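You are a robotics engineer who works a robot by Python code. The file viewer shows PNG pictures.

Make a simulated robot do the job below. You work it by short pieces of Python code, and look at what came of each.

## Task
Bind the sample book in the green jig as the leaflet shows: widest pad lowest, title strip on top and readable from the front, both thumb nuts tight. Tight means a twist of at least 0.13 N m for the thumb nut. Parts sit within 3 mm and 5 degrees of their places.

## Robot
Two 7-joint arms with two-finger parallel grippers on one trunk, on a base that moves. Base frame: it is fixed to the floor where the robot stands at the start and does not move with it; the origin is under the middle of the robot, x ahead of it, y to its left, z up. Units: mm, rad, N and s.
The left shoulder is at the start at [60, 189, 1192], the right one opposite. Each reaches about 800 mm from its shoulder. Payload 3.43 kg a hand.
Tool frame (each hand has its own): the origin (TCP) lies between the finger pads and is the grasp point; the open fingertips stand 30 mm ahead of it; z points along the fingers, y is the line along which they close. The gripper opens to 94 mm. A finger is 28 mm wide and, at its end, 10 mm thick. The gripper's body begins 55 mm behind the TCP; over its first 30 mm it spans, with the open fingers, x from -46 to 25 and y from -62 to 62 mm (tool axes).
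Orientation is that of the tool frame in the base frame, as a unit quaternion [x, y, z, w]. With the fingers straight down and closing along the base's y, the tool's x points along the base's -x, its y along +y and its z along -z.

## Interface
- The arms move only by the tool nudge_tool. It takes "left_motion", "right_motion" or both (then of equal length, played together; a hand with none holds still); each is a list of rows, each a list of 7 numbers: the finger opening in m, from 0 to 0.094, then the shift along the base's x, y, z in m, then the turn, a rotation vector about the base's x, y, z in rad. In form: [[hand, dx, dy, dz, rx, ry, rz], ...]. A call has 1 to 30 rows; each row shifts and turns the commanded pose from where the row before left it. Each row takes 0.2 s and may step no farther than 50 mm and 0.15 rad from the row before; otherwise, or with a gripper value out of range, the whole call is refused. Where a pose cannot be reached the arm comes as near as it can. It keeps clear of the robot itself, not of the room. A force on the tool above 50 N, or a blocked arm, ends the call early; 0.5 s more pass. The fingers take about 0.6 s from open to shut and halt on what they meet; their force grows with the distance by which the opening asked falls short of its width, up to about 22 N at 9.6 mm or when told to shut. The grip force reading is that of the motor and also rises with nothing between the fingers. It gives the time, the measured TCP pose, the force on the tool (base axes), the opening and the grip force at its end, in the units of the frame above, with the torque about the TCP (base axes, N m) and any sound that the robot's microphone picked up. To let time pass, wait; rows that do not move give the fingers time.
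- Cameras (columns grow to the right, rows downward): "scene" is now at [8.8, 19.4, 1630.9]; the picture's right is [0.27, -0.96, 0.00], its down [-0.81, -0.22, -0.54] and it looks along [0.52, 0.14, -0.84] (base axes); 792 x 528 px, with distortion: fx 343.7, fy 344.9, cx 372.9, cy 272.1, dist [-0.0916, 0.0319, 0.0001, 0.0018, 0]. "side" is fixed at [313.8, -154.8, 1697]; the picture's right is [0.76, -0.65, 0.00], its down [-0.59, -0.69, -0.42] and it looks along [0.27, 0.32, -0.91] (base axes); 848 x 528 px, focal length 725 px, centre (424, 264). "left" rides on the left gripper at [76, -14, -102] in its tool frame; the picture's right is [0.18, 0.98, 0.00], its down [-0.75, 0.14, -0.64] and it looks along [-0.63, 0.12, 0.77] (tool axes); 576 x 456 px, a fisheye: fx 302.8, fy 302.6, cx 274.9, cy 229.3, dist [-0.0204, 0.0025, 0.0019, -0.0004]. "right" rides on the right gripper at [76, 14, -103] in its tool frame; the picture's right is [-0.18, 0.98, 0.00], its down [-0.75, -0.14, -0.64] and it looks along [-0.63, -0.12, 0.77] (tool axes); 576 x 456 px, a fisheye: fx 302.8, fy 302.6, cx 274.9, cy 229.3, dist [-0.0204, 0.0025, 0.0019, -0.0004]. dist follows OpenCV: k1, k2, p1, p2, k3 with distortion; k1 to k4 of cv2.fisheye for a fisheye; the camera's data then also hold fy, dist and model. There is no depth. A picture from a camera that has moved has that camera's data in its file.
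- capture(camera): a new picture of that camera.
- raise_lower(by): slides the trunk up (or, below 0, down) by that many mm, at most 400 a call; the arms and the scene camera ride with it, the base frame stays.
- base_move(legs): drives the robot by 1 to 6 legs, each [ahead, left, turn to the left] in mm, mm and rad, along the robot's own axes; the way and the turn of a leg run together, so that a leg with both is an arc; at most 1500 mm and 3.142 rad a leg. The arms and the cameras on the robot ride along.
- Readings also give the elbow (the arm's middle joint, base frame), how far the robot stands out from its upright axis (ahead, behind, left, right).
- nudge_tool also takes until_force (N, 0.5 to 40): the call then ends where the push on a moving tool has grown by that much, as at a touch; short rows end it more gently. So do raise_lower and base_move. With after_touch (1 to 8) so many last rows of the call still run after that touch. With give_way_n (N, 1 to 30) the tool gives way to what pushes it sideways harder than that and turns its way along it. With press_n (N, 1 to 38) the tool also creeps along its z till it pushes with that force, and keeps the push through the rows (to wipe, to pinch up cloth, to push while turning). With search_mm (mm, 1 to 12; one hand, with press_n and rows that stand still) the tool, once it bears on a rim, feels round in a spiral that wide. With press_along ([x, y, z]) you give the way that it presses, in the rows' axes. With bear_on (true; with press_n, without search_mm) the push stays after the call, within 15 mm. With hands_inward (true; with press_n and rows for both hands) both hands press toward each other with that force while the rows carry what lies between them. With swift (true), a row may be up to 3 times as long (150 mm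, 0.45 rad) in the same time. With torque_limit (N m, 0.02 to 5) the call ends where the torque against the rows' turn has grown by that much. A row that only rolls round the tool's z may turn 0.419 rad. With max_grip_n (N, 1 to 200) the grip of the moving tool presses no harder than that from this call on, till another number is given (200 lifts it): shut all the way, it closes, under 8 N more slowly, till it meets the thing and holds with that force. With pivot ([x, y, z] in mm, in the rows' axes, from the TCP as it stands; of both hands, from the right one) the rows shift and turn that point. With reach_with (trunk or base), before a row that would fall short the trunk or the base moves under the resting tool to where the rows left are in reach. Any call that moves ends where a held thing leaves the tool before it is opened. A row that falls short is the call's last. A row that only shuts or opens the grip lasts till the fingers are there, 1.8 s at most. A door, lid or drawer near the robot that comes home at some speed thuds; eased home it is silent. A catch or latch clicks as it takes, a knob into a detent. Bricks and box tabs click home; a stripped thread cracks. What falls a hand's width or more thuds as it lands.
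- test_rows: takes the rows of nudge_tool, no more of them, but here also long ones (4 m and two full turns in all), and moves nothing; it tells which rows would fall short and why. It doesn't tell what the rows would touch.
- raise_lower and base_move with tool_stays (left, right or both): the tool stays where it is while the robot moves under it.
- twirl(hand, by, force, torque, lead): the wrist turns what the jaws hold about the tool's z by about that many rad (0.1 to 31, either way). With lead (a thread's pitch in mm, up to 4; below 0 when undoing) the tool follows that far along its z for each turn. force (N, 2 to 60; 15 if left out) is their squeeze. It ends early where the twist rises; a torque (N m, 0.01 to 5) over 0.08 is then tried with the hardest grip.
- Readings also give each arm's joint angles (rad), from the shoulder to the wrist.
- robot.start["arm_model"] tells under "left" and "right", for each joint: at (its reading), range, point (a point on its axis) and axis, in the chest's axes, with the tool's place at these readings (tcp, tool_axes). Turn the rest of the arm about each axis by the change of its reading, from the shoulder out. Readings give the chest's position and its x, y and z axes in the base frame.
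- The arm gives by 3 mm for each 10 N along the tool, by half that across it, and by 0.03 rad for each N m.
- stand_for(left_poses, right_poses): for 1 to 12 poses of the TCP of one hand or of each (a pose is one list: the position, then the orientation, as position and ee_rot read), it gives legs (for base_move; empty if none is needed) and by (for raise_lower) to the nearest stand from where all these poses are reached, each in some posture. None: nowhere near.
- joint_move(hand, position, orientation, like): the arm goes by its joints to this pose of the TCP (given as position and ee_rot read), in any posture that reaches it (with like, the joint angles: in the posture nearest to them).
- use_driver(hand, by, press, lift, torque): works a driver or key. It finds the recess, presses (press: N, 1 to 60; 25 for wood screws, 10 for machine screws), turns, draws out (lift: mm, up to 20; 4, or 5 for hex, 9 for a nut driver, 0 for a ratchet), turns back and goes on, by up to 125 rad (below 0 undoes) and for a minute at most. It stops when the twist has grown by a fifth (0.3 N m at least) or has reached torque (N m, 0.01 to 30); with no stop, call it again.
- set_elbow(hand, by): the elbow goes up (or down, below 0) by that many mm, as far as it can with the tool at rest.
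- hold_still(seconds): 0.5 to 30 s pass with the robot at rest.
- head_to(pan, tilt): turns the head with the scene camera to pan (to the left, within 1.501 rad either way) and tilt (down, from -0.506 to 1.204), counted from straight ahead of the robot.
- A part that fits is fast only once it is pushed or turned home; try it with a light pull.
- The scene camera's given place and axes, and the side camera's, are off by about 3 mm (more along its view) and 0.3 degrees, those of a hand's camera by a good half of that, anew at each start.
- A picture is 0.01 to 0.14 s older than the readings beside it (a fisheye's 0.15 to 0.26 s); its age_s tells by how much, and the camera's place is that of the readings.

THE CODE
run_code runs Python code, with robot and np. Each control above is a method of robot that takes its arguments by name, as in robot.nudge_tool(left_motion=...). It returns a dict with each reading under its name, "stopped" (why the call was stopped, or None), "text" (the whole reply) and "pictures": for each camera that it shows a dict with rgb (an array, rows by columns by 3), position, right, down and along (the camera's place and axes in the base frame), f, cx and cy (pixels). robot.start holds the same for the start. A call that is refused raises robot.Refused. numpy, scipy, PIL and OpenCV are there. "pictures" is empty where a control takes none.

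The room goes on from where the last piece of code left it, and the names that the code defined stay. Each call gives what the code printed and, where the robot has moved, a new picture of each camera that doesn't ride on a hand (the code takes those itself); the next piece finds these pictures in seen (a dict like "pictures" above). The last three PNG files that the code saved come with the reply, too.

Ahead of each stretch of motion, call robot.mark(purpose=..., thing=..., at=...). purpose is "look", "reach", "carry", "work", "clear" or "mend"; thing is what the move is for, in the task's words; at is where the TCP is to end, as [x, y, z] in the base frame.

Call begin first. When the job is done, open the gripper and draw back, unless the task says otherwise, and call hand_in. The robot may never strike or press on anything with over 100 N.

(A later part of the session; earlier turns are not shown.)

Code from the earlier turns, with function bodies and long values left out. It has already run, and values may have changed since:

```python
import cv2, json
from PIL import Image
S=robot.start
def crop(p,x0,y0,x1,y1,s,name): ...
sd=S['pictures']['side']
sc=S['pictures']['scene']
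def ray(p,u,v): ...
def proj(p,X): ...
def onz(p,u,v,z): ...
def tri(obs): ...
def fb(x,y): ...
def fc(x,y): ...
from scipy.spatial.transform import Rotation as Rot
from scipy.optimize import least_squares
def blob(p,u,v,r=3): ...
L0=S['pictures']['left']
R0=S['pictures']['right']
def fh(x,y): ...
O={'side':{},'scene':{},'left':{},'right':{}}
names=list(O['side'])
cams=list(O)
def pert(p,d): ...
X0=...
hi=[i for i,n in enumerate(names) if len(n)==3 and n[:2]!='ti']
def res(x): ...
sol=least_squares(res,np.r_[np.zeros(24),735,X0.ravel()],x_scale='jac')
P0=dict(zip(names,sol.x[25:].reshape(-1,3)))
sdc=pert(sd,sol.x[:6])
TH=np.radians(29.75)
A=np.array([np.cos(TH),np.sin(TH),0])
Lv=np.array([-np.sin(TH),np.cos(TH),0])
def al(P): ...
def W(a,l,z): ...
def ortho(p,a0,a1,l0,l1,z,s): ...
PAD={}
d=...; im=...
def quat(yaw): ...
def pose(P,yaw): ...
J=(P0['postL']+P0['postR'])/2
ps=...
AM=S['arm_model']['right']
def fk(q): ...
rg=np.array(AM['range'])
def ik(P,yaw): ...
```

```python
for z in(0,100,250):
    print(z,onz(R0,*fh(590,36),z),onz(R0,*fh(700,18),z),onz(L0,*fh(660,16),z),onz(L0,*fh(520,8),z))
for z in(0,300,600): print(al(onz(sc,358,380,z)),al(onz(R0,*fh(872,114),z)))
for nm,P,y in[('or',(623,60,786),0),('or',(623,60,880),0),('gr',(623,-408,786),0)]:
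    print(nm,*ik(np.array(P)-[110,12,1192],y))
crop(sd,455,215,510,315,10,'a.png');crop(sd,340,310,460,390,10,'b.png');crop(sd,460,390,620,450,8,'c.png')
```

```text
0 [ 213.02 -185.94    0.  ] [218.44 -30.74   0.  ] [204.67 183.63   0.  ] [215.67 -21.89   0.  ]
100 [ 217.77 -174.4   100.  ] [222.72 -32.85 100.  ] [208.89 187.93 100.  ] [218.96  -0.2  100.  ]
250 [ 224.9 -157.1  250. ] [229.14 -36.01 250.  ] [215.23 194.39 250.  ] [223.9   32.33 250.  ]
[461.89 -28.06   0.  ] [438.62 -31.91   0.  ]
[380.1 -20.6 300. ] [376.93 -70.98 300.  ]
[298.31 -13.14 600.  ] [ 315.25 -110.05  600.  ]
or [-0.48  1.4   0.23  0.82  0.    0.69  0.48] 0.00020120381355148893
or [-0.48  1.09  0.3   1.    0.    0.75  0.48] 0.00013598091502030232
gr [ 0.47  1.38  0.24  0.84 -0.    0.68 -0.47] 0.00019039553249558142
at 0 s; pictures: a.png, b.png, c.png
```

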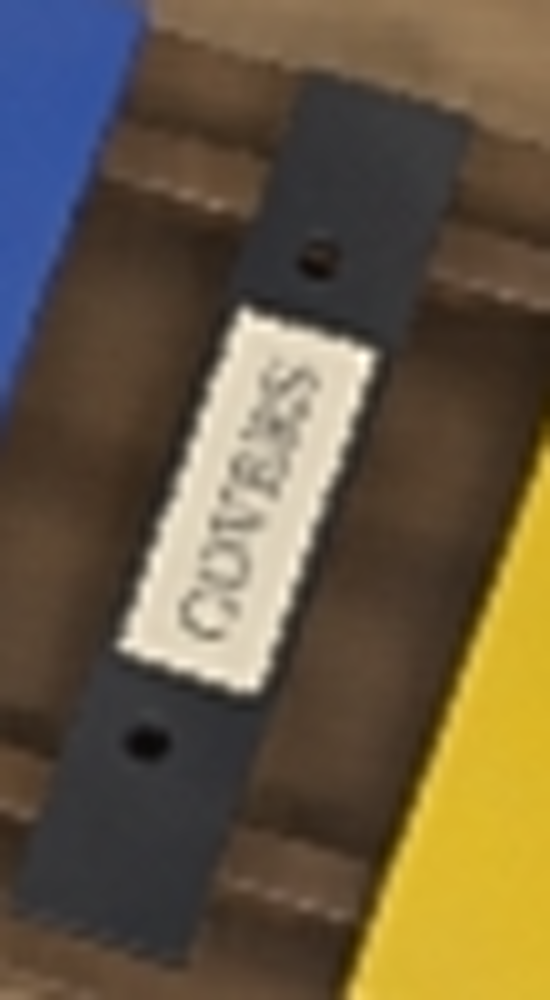

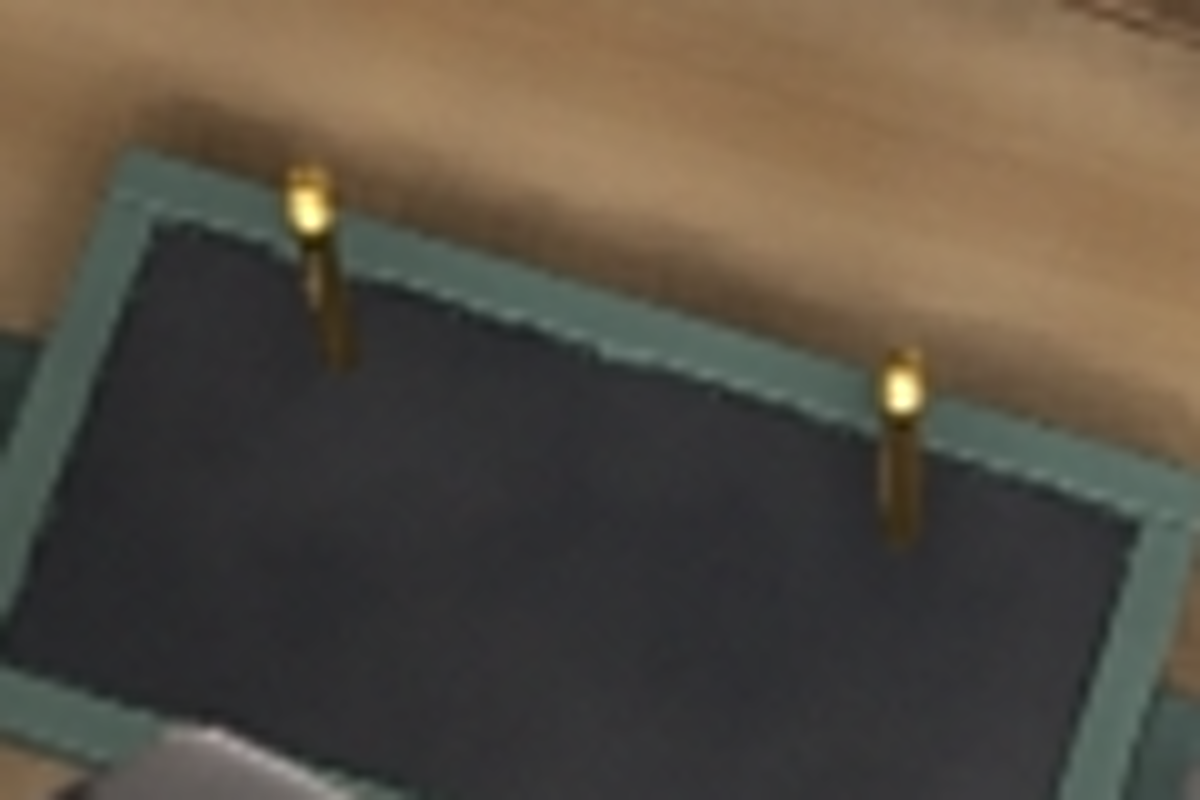

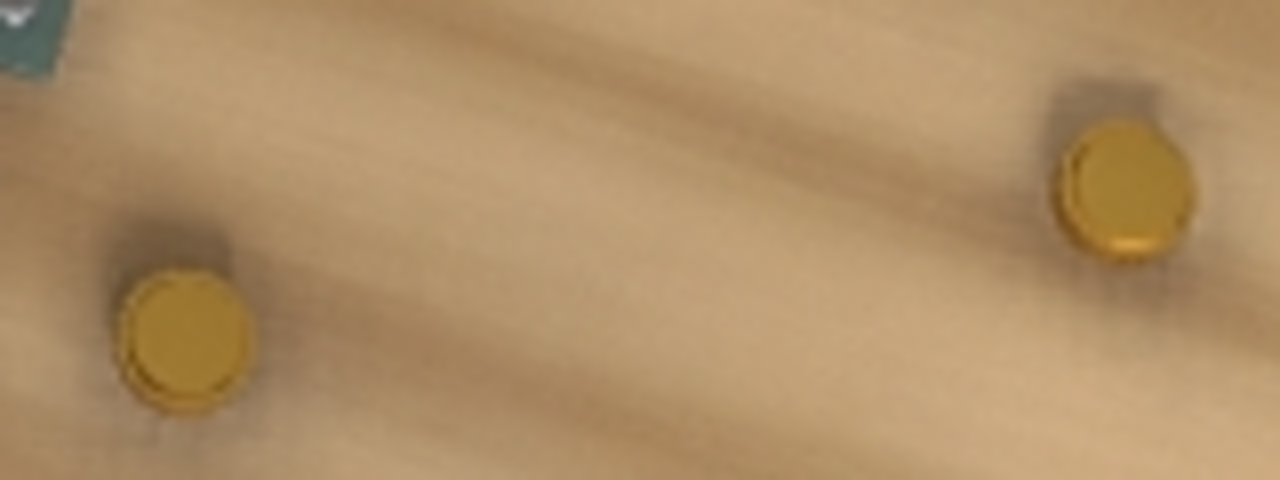

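```python
robot.mark(purpose='reach',thing='widest (blue) pad',at=[float(x) for x in W(479,-57,1036)])
r=robot.base_move(legs=[[131,47,0.52]]);print(r['text'])
LOG=[]
def snap(tag=''):
    global last
    c=robot.capture(camera='right');p=c['pictures']['right']
    src=c if 'right_position' in c else last
    p['tcp']=np.array(src['right_position'],float);p['q']=np.array(src['right_ee_rot'],float);p['tag']=tag;p['w']=src['right_width']
    LOG.append(p);return p
last=r
c=robot.capture(camera='right');print(c.keys(),c['text'])
p=snap('afterbase');crop(p,0,0,576,456,2.5,'a.png')
```

```text
time: 2.3
left_position: [279.6, 460.0, 1077.8]
left_ee_rot: [-0.257, 0.966, -0.001, -0.001]
left_contact_force: [0.6, 0.0, -0.3]
left_torque: [-0.01, 0.02, 0.02]
left_width: 94.2
left_grasp_force: 0.0
left_joint angles: [0.213, 0.052, 0.298, 2.189, 0.0, 0.604, -0.213]
left_elbow: [144.8, 336.3, 1487.8]
right_position: [448.1, 190.9, 1036.0]
right_ee_rot: [-0.257, 0.966, -0.001, 0.0]
right_contact_force: [0.1, 0.2, -0.5]
right_torque: [0.0, -0.01, 0.01]
right_width: 94.2
right_grasp_force: 0.0
right_joint angles: [-0.401, 0.278, 0.237, 2.149, -0.002, 0.48, 0.403]
right_elbow: [353.6, 65.1, 1463.7]
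trunk travel left (down, up): [-764.0, 226.0]
robot x, y, heading: [111.3, 75.5, 0.522]
stands out: [397.0, 247.0, 310.0, 274.0]
chest position: [116.6, 80.7, 1191.9]
chest axes: [[0.8679, 0.4967, -0.0015], [-0.4967, 0.8679, -0.0006], [0.001, 0.0013, 1.0]]
head pan, tilt: [0.271, 1.0]
dict_keys(['stopped', 'text', 'taken', 'pictures']) taken
at 2 s; pictures: scene, side, a.png
```

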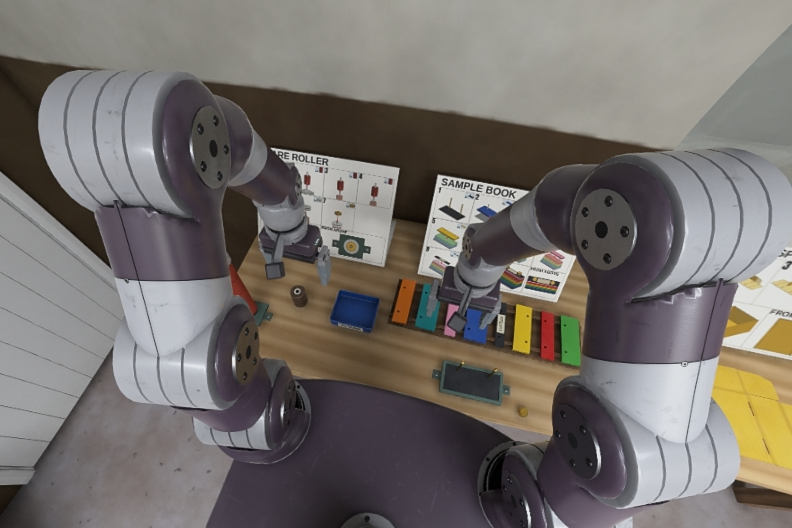

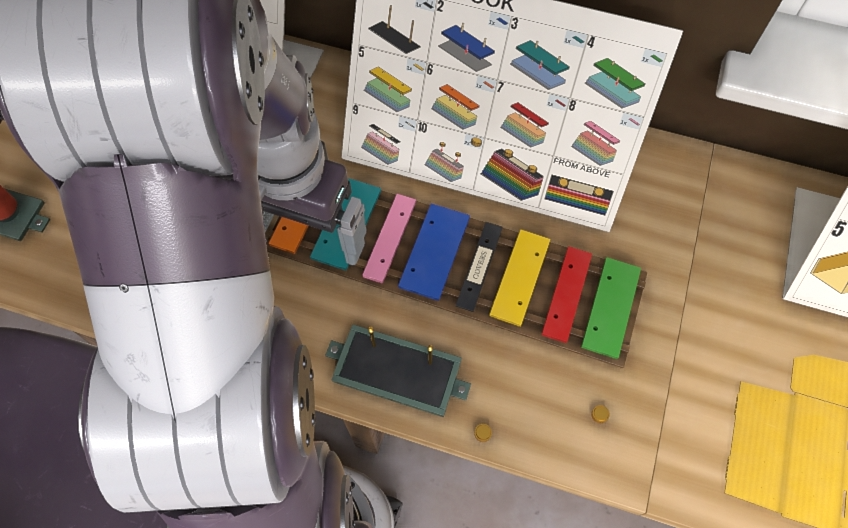

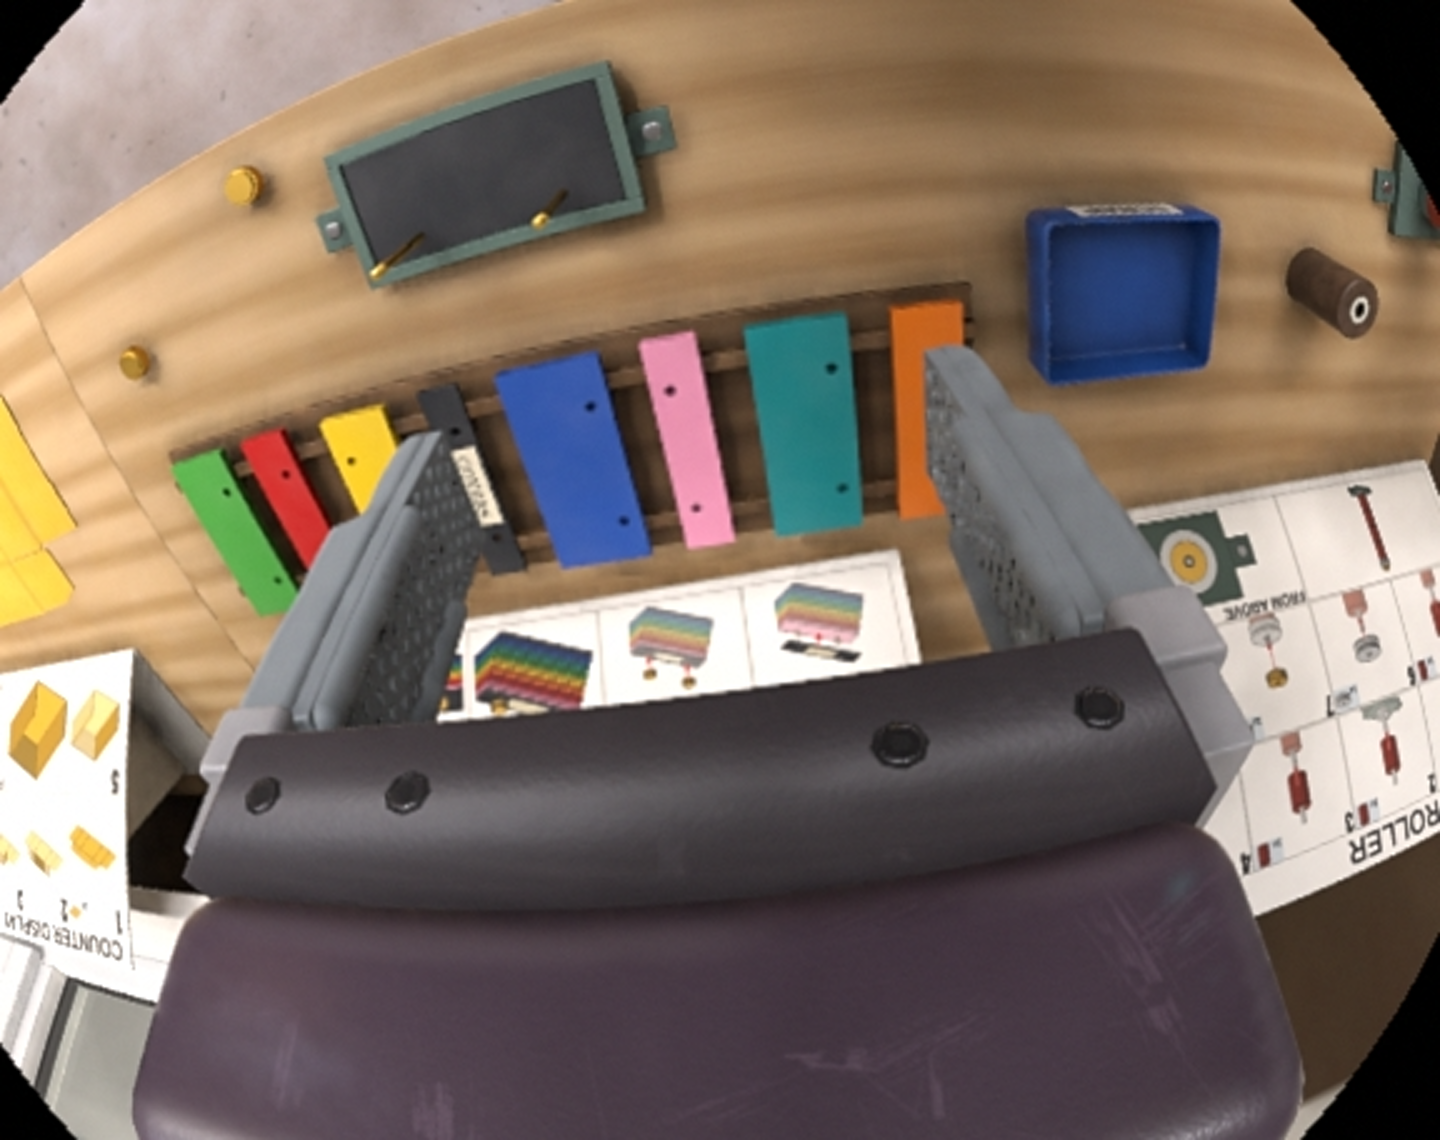

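```python
SC1=seen['scene'];SD1=seen['side']
def Rof(q): return Rot.from_quat(np.array(q)/np.linalg.norm(q))
def camR(p):
    M=np.stack([p['right'],p['down'],p['along']],1);u,_,vt=np.linalg.svd(M);return u@vt
def cur(): return np.array(last['right_position'],float),Rof(last['right_ee_rot'])
def yawof(R): 
    M=R.as_matrix();return np.arctan2(-M[1,0],-M[0,0])
def brief(r):
    P,R=cur();print('t',r['time'],'al',al(P),'yaw %.2f'%np.degrees(yawof(R)-TH),'tilt',al(R.as_matrix()[:,2])[:2]*57.3,'F',r['right_contact_force'],'T',r['right_torque'],'w',r['right_width'],'g',r['right_grasp_force'],'stop',r['stopped'],[l for l in r['text'].split('\n') if not l.startswith(('left_','right_','time','trunk','robot x','stands','chest','head'))])
def rows_to(pts,Rt,w,step=32,rstep=.13,w0=None,ease=True,rspan=(0,1),nmin=1,wspan=(0,1)):
    P,R=cur();pts=np.array([P]+list(pts),float)
    for it in range(3):  # round the corners
        if len(pts)>2:
            q=[pts[0]]
            for i in range(1,len(pts)-1):
                a,b=pts[i-1]-pts[i],pts[i+1]-pts[i];la,lb=np.linalg.norm(a),np.linalg.norm(b);c=min(.25*la,.25*lb,20)
                q+=[pts[i]+a/la*c,pts[i]+b/lb*c]
            pts=np.array(q+[pts[-1]])
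    s=np.r_[0,np.cumsum(np.linalg.norm(np.diff(pts,axis=0),axis=1))]
    rv=(Rt*R.inv()).as_rotvec() if Rt is not None else np.zeros(3)
    for n in range(nmin,31):
        t=np.linspace(0,1,n+1)
        if ease:t=.4*t+.6*(3*t*t-2*t**3)
        X=np.stack([np.interp(t*s[-1],s,pts[:,k]) for k in range(3)],1);tr=np.clip((t-rspan[0])/(rspan[1]-rspan[0]),0,1)
        if np.diff(t).max()*s[-1]<=step and np.diff(tr).max()*np.linalg.norm(rv)<=rstep:break
    tw=np.clip((t-wspan[0])/(wspan[1]-wspan[0]),0,1)
    ws=[w]*(n+1) if w0 is None else [w0 if x<=0 else w for x in tw]
    return [[float(ws[i+1])/1000]+[float(x) for x in (X[i+1]-X[i])/1000]+[float(x) for x in rv*(tr[i+1]-tr[i])] for i in range(n)]
def go(pts,Rt,w,kw={},**k):
    global last
    last=robot.nudge_tool(right_motion=rows_to(pts,Rt,w,**k),**kw);brief(last);return last
def RY(deg): return Rot.from_quat(quat(TH+np.radians(deg)))
def mark(pu,th,P): robot.mark(purpose=pu,thing=th,at=[round(float(x),1) for x in P])
def rel(p):
    R=Rof(p['q']).as_matrix();return R.T@(p['position']-p['tcp']),Rot.from_matrix(R.T@camR(p)).as_rotvec()*57.3
mark('reach','widest (blue) pad',W(623,-149,787))
go([W(555,-108,930)],RY(0),80);p=snap('mid');print(rel(LOG[0]),rel(p));crop(p,0,0,576,456,2.5,'a.png')
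go([W(623,-149,830)],RY(0),80);p=snap('overblue');print(rel(p));crop(p,0,0,576,456,2.5,'b.png')
print(last['pictures'].keys())
```

```text
t 4.5 al [ 553.3  -107.87  930.2 ] yaw 0.05 tilt [-0.17 -0.19] F [0.1, 0.5, 0.2] T [-0.01, 0.02, 0.02] w 79.9 g 0.1 stop None ["right joints allow a turn about the tool's z of: [2.793, -3.142]"]
(array([  77.02,   14.72, -102.19]), array([-28.76, -34.82,  96.14])) (array([  76.19,   13.84, -102.52]), array([-29.04, -34.84,  96.08]))
t 6.1 al [ 623.1  -149.38  830.4 ] yaw 0.16 tilt [-0.22  0.06] F [-0.1, -0.7, -0.2] T [0.01, 0.01, 0.0] w 79.9 g 0.0 stop None ["right joints allow a turn about the tool's z of: [2.967, -2.967]"]
(array([  76.1 ,   14.69, -101.19]), array([-29.12, -34.9 ,  96.24]))
dict_keys([])
at 6 s; pictures: scene, side, a.png, b.png
```

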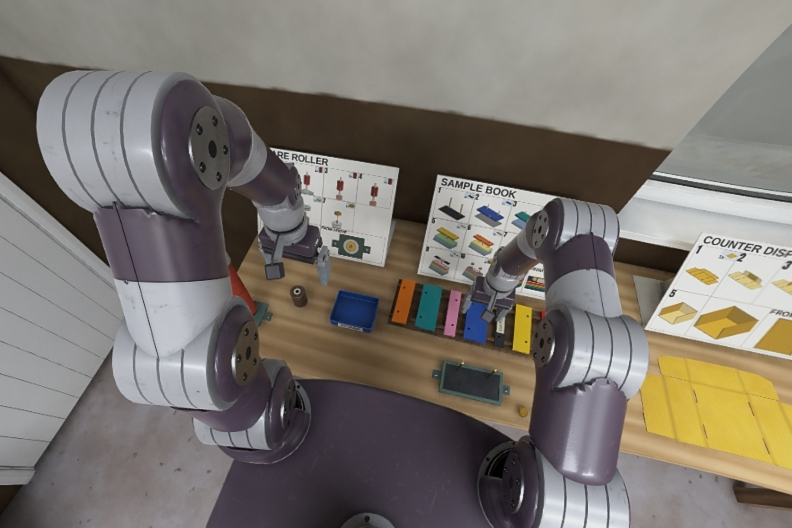

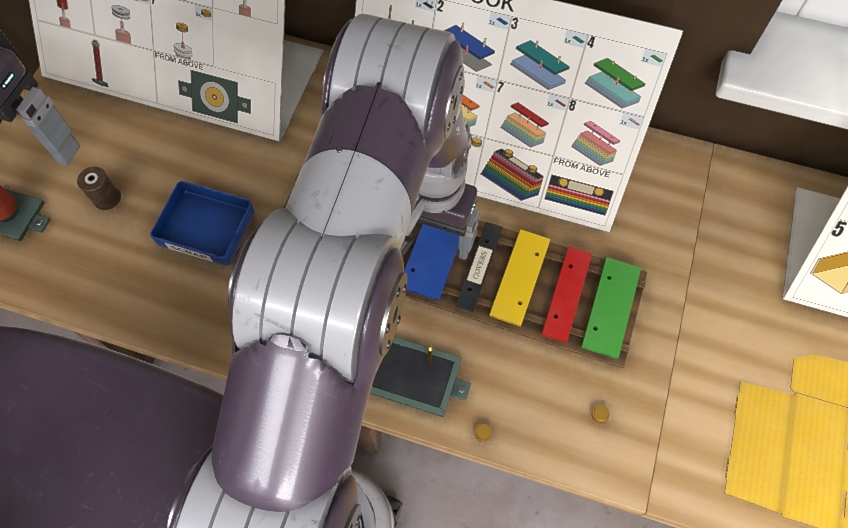

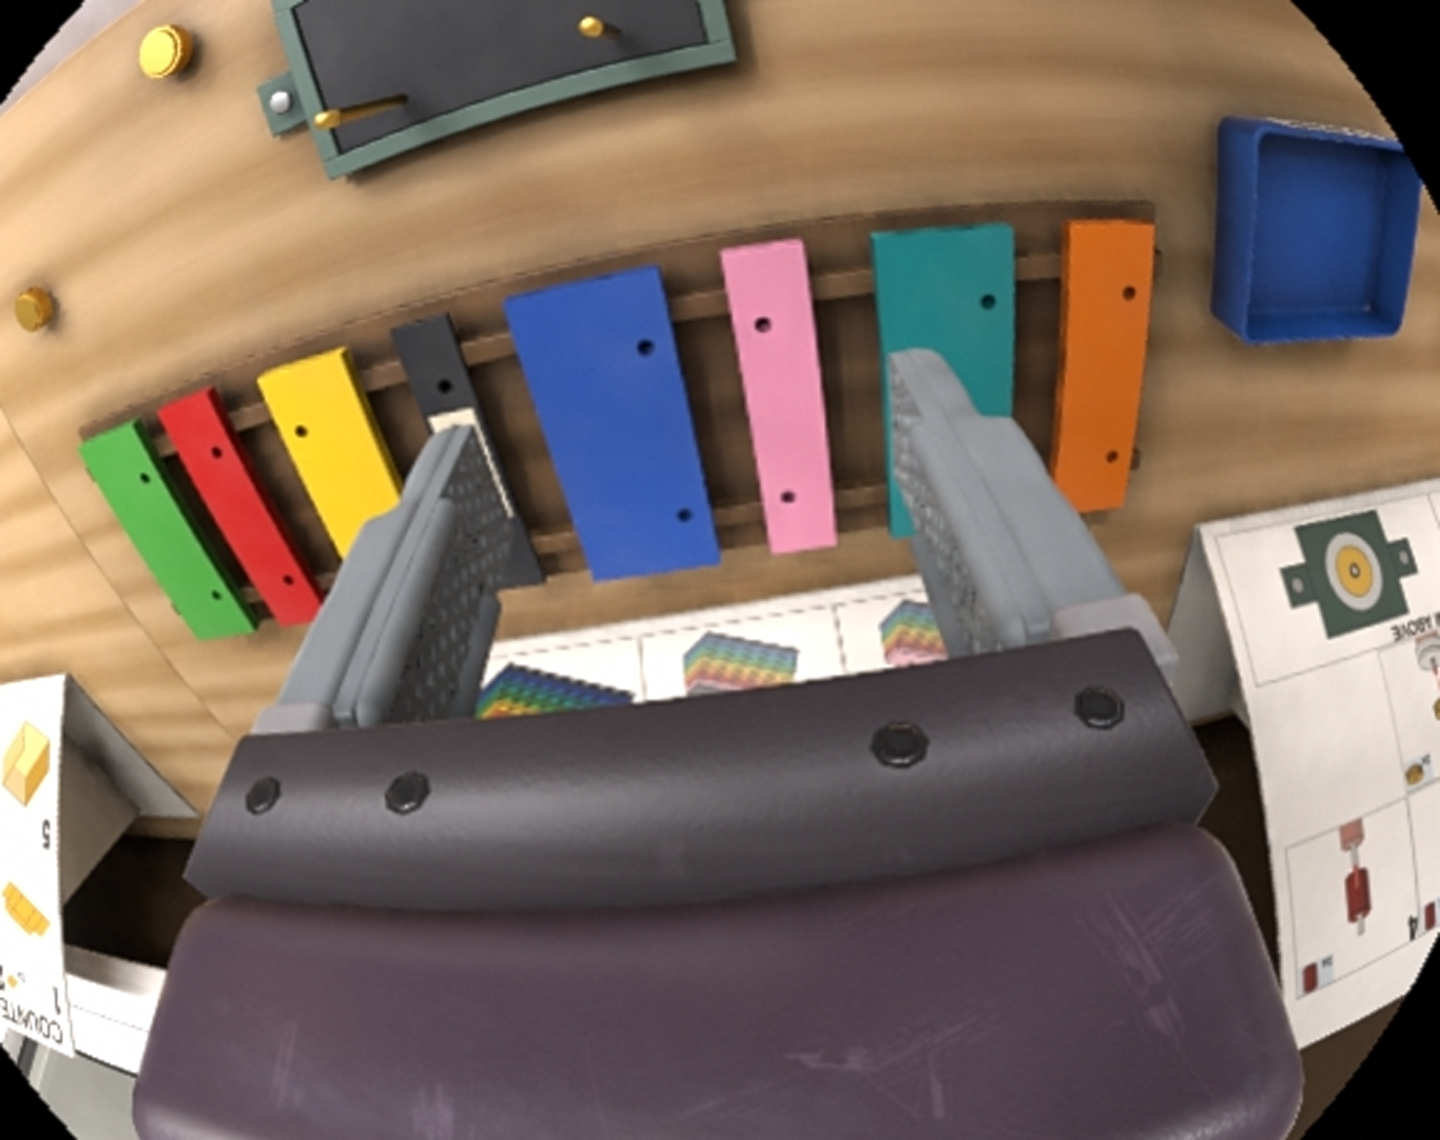

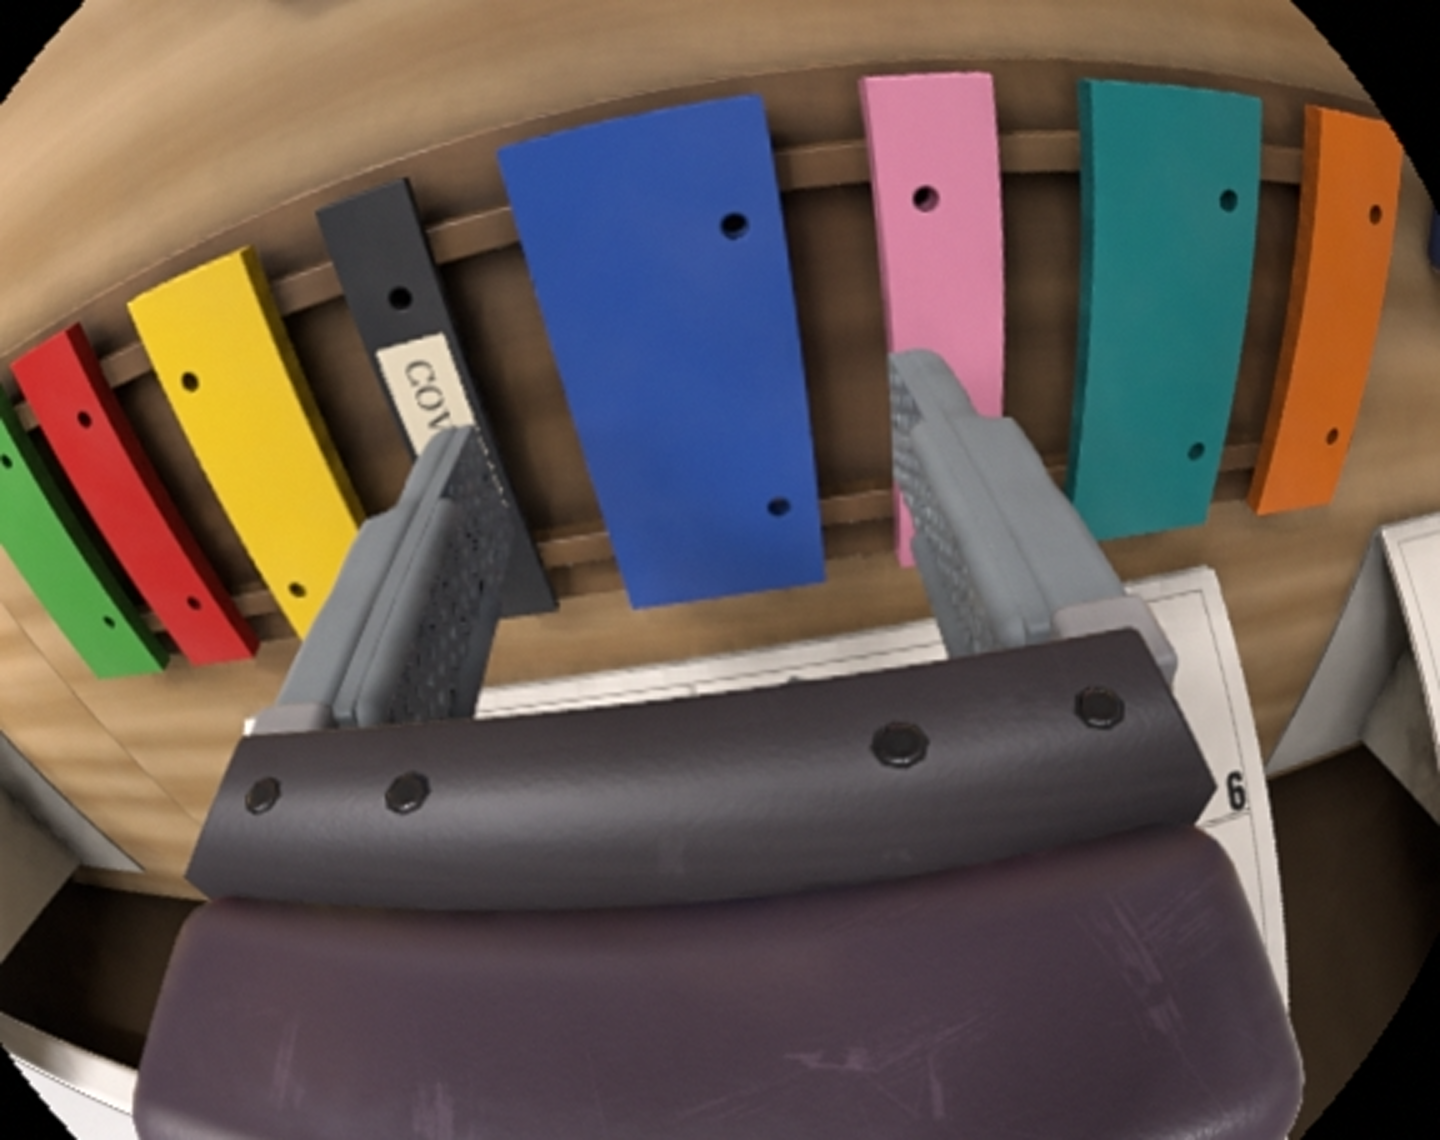

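```python
from scipy.ndimage import map_coordinates,gaussian_filter1d
def samp(p,X):
    uv=proj(p,X.reshape(-1,3))
    return np.stack([map_coordinates(p['rgb'][...,k].astype(float),[uv[:,1],uv[:,0]],order=3,mode='nearest') for k in range(3)],-1).reshape(X.shape[:-1]+(3,))
def circ(p,C,r0=3,dr=1.6,ex=np.array([1.,0,0]),ey=np.array([0,1.,0]),n=32,its=3):
    C=np.array(C,float);an=np.arange(n)*2*np.pi/n;D=np.cos(an)[:,None]*ex+np.sin(an)[:,None]*ey
    for it in range(its):
        rs=np.linspace(r0-dr,r0+dr,65)
        V=samp(p,C+D[:,None,:]*rs[None,:,None]).max(-1)
        g=gaussian_filter1d(V,2,axis=1,order=1);k=g.argmax(1);rr=rs[k];wt=np.sqrt(np.clip(g.max(1),1e-6,None)/g.max())
        x,y=rr*np.cos(an),rr*np.sin(an)
        s=least_squares(lambda v:wt*(np.hypot(x-v[0],y-v[1])-v[2]),[0,0,r0],loss='soft_l1',f_scale=.15)
        C=C+s.x[0]*ex+s.x[1]*ey
    return C,s.x[2],np.std(s.fun)
def hole_uv(p,u,v,z):
    C,r,e=circ(p,onz(p,u,v,z));return tuple(proj(p,C)[0]),r,e
R0['tcp']=np.array(S['right_position']);R0['q']=np.array(S['right_ee_rot'])
V=[R0]+LOG[:3]
seeds=[dict(orN=(1321,367),orF=(1335,447),teN=(1259,412),teF=(1277,488),piN=(1162,473),piF=(1187,547),yeN=(921,624),reN=(859,656)),
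dict(teN=(831,368),teF=(842,488),piN=(670,390),piF=(696,508),blN=(590,406),blF=(623,521),yeN=(351,461),reN=(285,474),grN=(226,492),grF=(278,581)),
dict(orN=(1129,293),orF=(1112,456),teN=(988,301),piN=(763,324),piF=(788,497),blN=(645,347),blF=(684,515),yeN=(301,431),reN=(216,452),reF=(288,580),grN=(145,478),grF=(216,595),tiN=(444,386)),
dict(orN=(1375,214),orF=(1332,436),teN=(1228,200),teF=(1196,451),piN=(925,198),blN=(734,224),blF=(779,507),yeN=(190,381),yeF=(296,590),reN=(83,419),reF=(194,603),grF=(109,622),tiN=(400,298))]
for p,s in zip(V,seeds):
    p['obs']={};rr=[]
    for k,a in s.items():
        uv,r_,e=hole_uv(p,*fh(*a),762.5);p['obs'][k]=uv;rr.append(r_)
    print(np.array(rr))
def mount(p,d):
    q=dict(p);C=camR(p);q['position']=p['position']+C@d[:3];M=C@Rot.from_rotvec(d[3:]).as_matrix()
    q['right'],q['down'],q['along']=M.T;return q
def BA(V,sp=.3,sr=.001,verbose=True):
    nm=sorted({k for p in V for k in p['obs']});n=len(V)
    X0=np.array([P0[k] for k in nm])
    def f(x,only=False):
        X=dict(zip(nm,x[7+6*n:].reshape(-1,3)));r=[]
        for i,p in enumerate(V):
            d=x[7+6*i:13+6*i];q=pert(mount(p,x[:6]),d);ks=list(p['obs'])
            e=proj(q,[X[k] for k in ks])-[p['obs'][k] for k in ks]
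            if only: print(p.get('tag'),'rms %.2f'%e.std(),d[:3],d[3:]*57.3)
            r+=list((e/np.array([.15 if len(k)==3 else .4 for k in ks])[:,None]).ravel())+list(d[:3]/sp)+list(d[3:]/sr)
        r+=list(x[:3]/1.6)+list(x[3:6]/.003)
        for k in nm:
            if len(k)==3 and k[:2]!='ti':
                r.append((X[k][2]-x[6])/.1)
                if k[2]=='N' and k[:2]+'F' in X:r.append((np.linalg.norm(X[k]-X[k[:2]+'F'])-80)/.05)
        return np.array(r)
    s=least_squares(f,np.r_[np.zeros(6),762.5,np.zeros(6*n),X0.ravel()],x_scale='jac',loss='soft_l1',f_scale=2)
    sg=np.sqrt(np.diag(np.linalg.pinv(s.jac.T@s.jac)))
    if verbose: f(s.x,True)
    print('cost',s.cost,'mount',s.x[:3],s.x[3:6]*57.3,'z',s.x[6],'sig',sg[:3],sg[3:6]*57.3,sg[6])
    return s.x[:6],dict(zip(nm,s.x[7+6*n:].reshape(-1,3))),s.x[7:7+6*n].reshape(n,6)
m1,X1,_=BA(V,.03,.00005)
m2,X2,_=BA(V,.5,.002)
for k in X1:print(k,al(X1[k]),al(X2[k]))
```

```text
[2.83 2.86 2.74 2.77 2.85 2.61 2.54 2.78]
[2.72 2.76 2.71 2.64 2.33 2.87 2.28 2.72 2.7  2.65]
[3.06 2.93 2.97 3.04 2.87 3.01 2.78 2.92 2.8  2.82 2.8  2.78 2.63]
[3.08 3.01 3.13 3.09 3.13 2.99 2.95 3.   3.01 2.92 2.86 2.73 3.  ]
None rms 0.12 [ 0. -0. -0.] [-0. -0. -0.]
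afterbase rms 0.24 [ 0.01  0.   -0.  ] [-0. -0.  0.]
mid rms 1.04 [ 0.1   0.02 -0.03] [ 0. -0.  0.]
overblue rms 0.56 [-1.19 -0.02  0.04] [-0.  0. -0.]
cost 456.0178772006219 mount [3.77 6.9  4.37] [-0.06  0.51 -0.58] z 758.778968692437 sig [1.23 2.67 3.17] [0.05 0.04 0.08] 4.081712188345876
None rms 0.07 [0.17 0.04 0.01] [ 0.01 -0.07  0.03]
afterbase rms 0.12 [ 0.05  0.12 -0.1 ] [ 0.07 -0.03  0.08]
mid rms 0.07 [ 1.11  0.56 -1.84] [ 0.03 -0.01 -0.05]
overblue rms 0.05 [-3.57 -0.83  3.47] [-0.15  0.11 -0.02]
cost 43.86760577972913 mount [ 0.97 -0.09 -0.09] [ 0.01  0.06 -0.04] z 762.280441065209 sig [1.4  1.47 1.51] [0.11 0.1  0.13] 1.9031340492145468
blF [ 677.68 -127.08  759.04] [ 665.47 -129.72  762.29]
blN [ 597.61 -128.31  758.68] [ 585.46 -129.84  762.28]
grF [ 681.69 -395.3   758.86] [ 666.1  -394.41  762.28]
grN [ 601.68 -397.23  758.73] [ 586.1  -394.47  762.28]
orF [674.73  74.23 758.86] [665.06  69.37 762.29]
orN [594.69  73.57 758.65] [585.05  69.27 762.28]
piF [675.75 -80.91 758.91] [664.19 -84.39 762.28]
piN [595.72 -82.18 758.66] [584.19 -84.4  762.29]
reF [ 679.6  -339.79  758.9 ] [ 664.97 -338.97  762.29]
reN [ 599.55 -340.02  758.62] [ 584.96 -339.08  762.25]
teF [675.79   8.56 758.89] [665.19   4.7  762.26]
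teN [595.74   7.9  758.6 ] [585.2    4.56 762.29]
tiN [ 600.79 -217.48  746.48] [ 585.64 -214.58  758.11]
yeF [ 681.25 -287.05  758.88] [ 667.29 -288.79  762.31]
yeN [ 601.22 -287.2   758.68] [ 587.3  -287.17  762.25]
at 6 s; pictures: none, as the robot has not moved
```

```python
old=LOG[2];p=snap('overblue2')
print(old['position'],p['position'],old['along']*100,p['along']*100,old['age_s'],p['age_s'],LOG[1]['age_s'],rel(p))
p['obs']={}
for k,uv in old['obs'].items():
    u=blob(p,*uv,7);u,r_,e=hole_uv(p,*u,762.5);p['obs'][k]=u;print(k,np.array(u)-uv,round(r_,2))
V=[R0,LOG[0],LOG[1],p]
m2,X2,_=BA(V,1,.002)
```

```text
[542.2 154.4 931.9] [542.2 154.4 931.9] [ 60.36  21.2  -76.86] [ 60.36  21.2  -76.86] 0.241 0.241 0.248 (array([  76.1 ,   14.69, -101.19]), array([-29.12, -34.9 ,  96.24]))
orN [ 0.02 -0.01] 3.09
orF [0.01 0.  ] 3.01
teN [ 0.01 -0.04] 3.12
teF [-0.02  0.  ] 3.09
piN [-0.02  0.01] 3.13
blN [ 0.06 -0.02] 3.01
blF [ 0.04 -0.02] 2.94
yeN [ 0.01 -0.01] 2.99
yeF [ 0.03 -0.02] 3.03
reN [ 0.01 -0.  ] 2.91
reF [0.01 0.04] 2.88
grF [12.05 -5.78] 3.63
tiN [0.06 0.02] 2.99
None rms 0.07 [ 0.45  0.28 -0.12] [ 0.03 -0.04  0.03]
afterbase rms 0.13 [ 0.34  0.   -0.26] [0.08 0.01 0.08]
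mid rms 0.11 [ 1.2   0.6  -1.88] [ 0.01  0.02 -0.06]
overblue2 rms 2.46 [-4.1  -0.95  3.58] [-0.14 -0.02 -0.04]
cost 248.20889737126592 mount [ 0.64 -0.25 -0.21] [-0.04  0.02 -0.01] z 762.71720831719 sig [1.47 1.52 1.54] [0.12 0.11 0.13] 1.9858175659561037
at 6 s; pictures: none, as the robot has not moved
```

```python
def still(s=.5):
    global last
    last=robot.hold_still(seconds=s);brief(last)
still()
p=snap('overblue3');print(p['position'],rel(p))
def autoobs(p,keys,X,m):
    q=mount(p,m);p['obs']={}
    for k in keys:
        C,r_,e=circ(q,X[k],dr=2.6);C,r_,e=circ(q,C)
        if abs(r_-2.95)<.35 and e<.25:p['obs'][k]=tuple(proj(q,C)[0])
        else:print('drop',k,round(r_,2),round(e,2))
autoobs(p,old['obs'],P0,np.zeros(6))
V=[R0,LOG[0],p]
m1,X1,_=BA(V,.03,.00005)
m2,X2,_=BA(V,.5,.002)
for k in X1:print(k,al(X1[k]),al(X2[k]))
crop(p,0,0,576,456,2.5,'b.png');crop(p,340,10,576,250,5,'a.png');crop(p,30,50,240,270,5,'c.png')
```

```text
t 6.6 al [ 622.85 -149.01  830.9 ] yaw 0.16 tilt [0. 0.] F [-0.1, 0.1, 0.1] T [0.02, -0.02, 0.0] w 79.9 g 0.0 stop None []
[541.1 152.2 932.3] (array([  77.51,   12.86, -101.4 ]), array([-29.  , -34.99,  96.18]))
None rms 0.08 [-0.  0.  0.] [ 0. -0.  0.]
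afterbase rms 0.15 [-0. -0.  0.] [-0. -0.  0.]
overblue3 rms 0.07 [ 0.  0. -0.] [ 0.  0. -0.]
cost 15.911907246220073 mount [-0.   -1.97 -1.45] [-0.18 -0.06  0.17] z 764.2014298396908 sig [0.81 1.28 1.5 ] [0.02 0.03 0.05] 1.9157760865682716
None rms 0.06 [ 0.01 -0.04  0.16] [ 0.03 -0.05  0.01]
afterbase rms 0.12 [-0.27 -0.05  0.23] [-0.02 -0.04  0.01]
overblue3 rms 0.05 [ 0.26  0.1  -0.42] [-0.    0.03 -0.05]
cost 10.132662039247718 mount [0.02 0.16 0.15] [-0.09 -0.01  0.06] z 763.4786035443796 sig [1.32 1.47 1.51] [0.1  0.1  0.13] 1.739922616189128
blF [ 662.42 -131.45  764.17] [ 665.07 -131.84  763.47]
blN [ 582.42 -131.34  764.21] [ 585.07 -131.82  763.48]
grF [ 661.84 -396.    764.21] [ 664.97 -396.91  763.47]
grN [ 581.85 -394.93  764.21] [ 584.98 -396.31  763.49]
orF [662.65  67.   764.19] [665.08  66.9  763.47]
orN [582.65  66.75 764.22] [585.09  66.73 763.49]
piF [661.37 -86.46 764.2 ] [663.94 -86.72 763.48]
piN [581.37 -86.04 764.19] [583.94 -86.42 763.47]
reF [ 661.13 -340.5   764.19] [ 664.04 -341.16  763.48]
reN [ 581.14 -340.01  764.18] [ 584.04 -341.02  763.46]
teF [662.64   2.6  764.18] [665.11   2.41 763.46]
teN [582.66   2.52 764.24] [585.13   2.33 763.51]
tiN [ 573.43 -197.72  799.15] [ 570.94 -187.65  821.55]
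yeF [ 663.63 -290.42  764.22] [ 666.47 -291.    763.51]
yeN [ 583.65 -288.21  764.19] [ 586.48 -289.08  763.47]
at 7 s; pictures: scene, side, b.png, a.png, c.png
```

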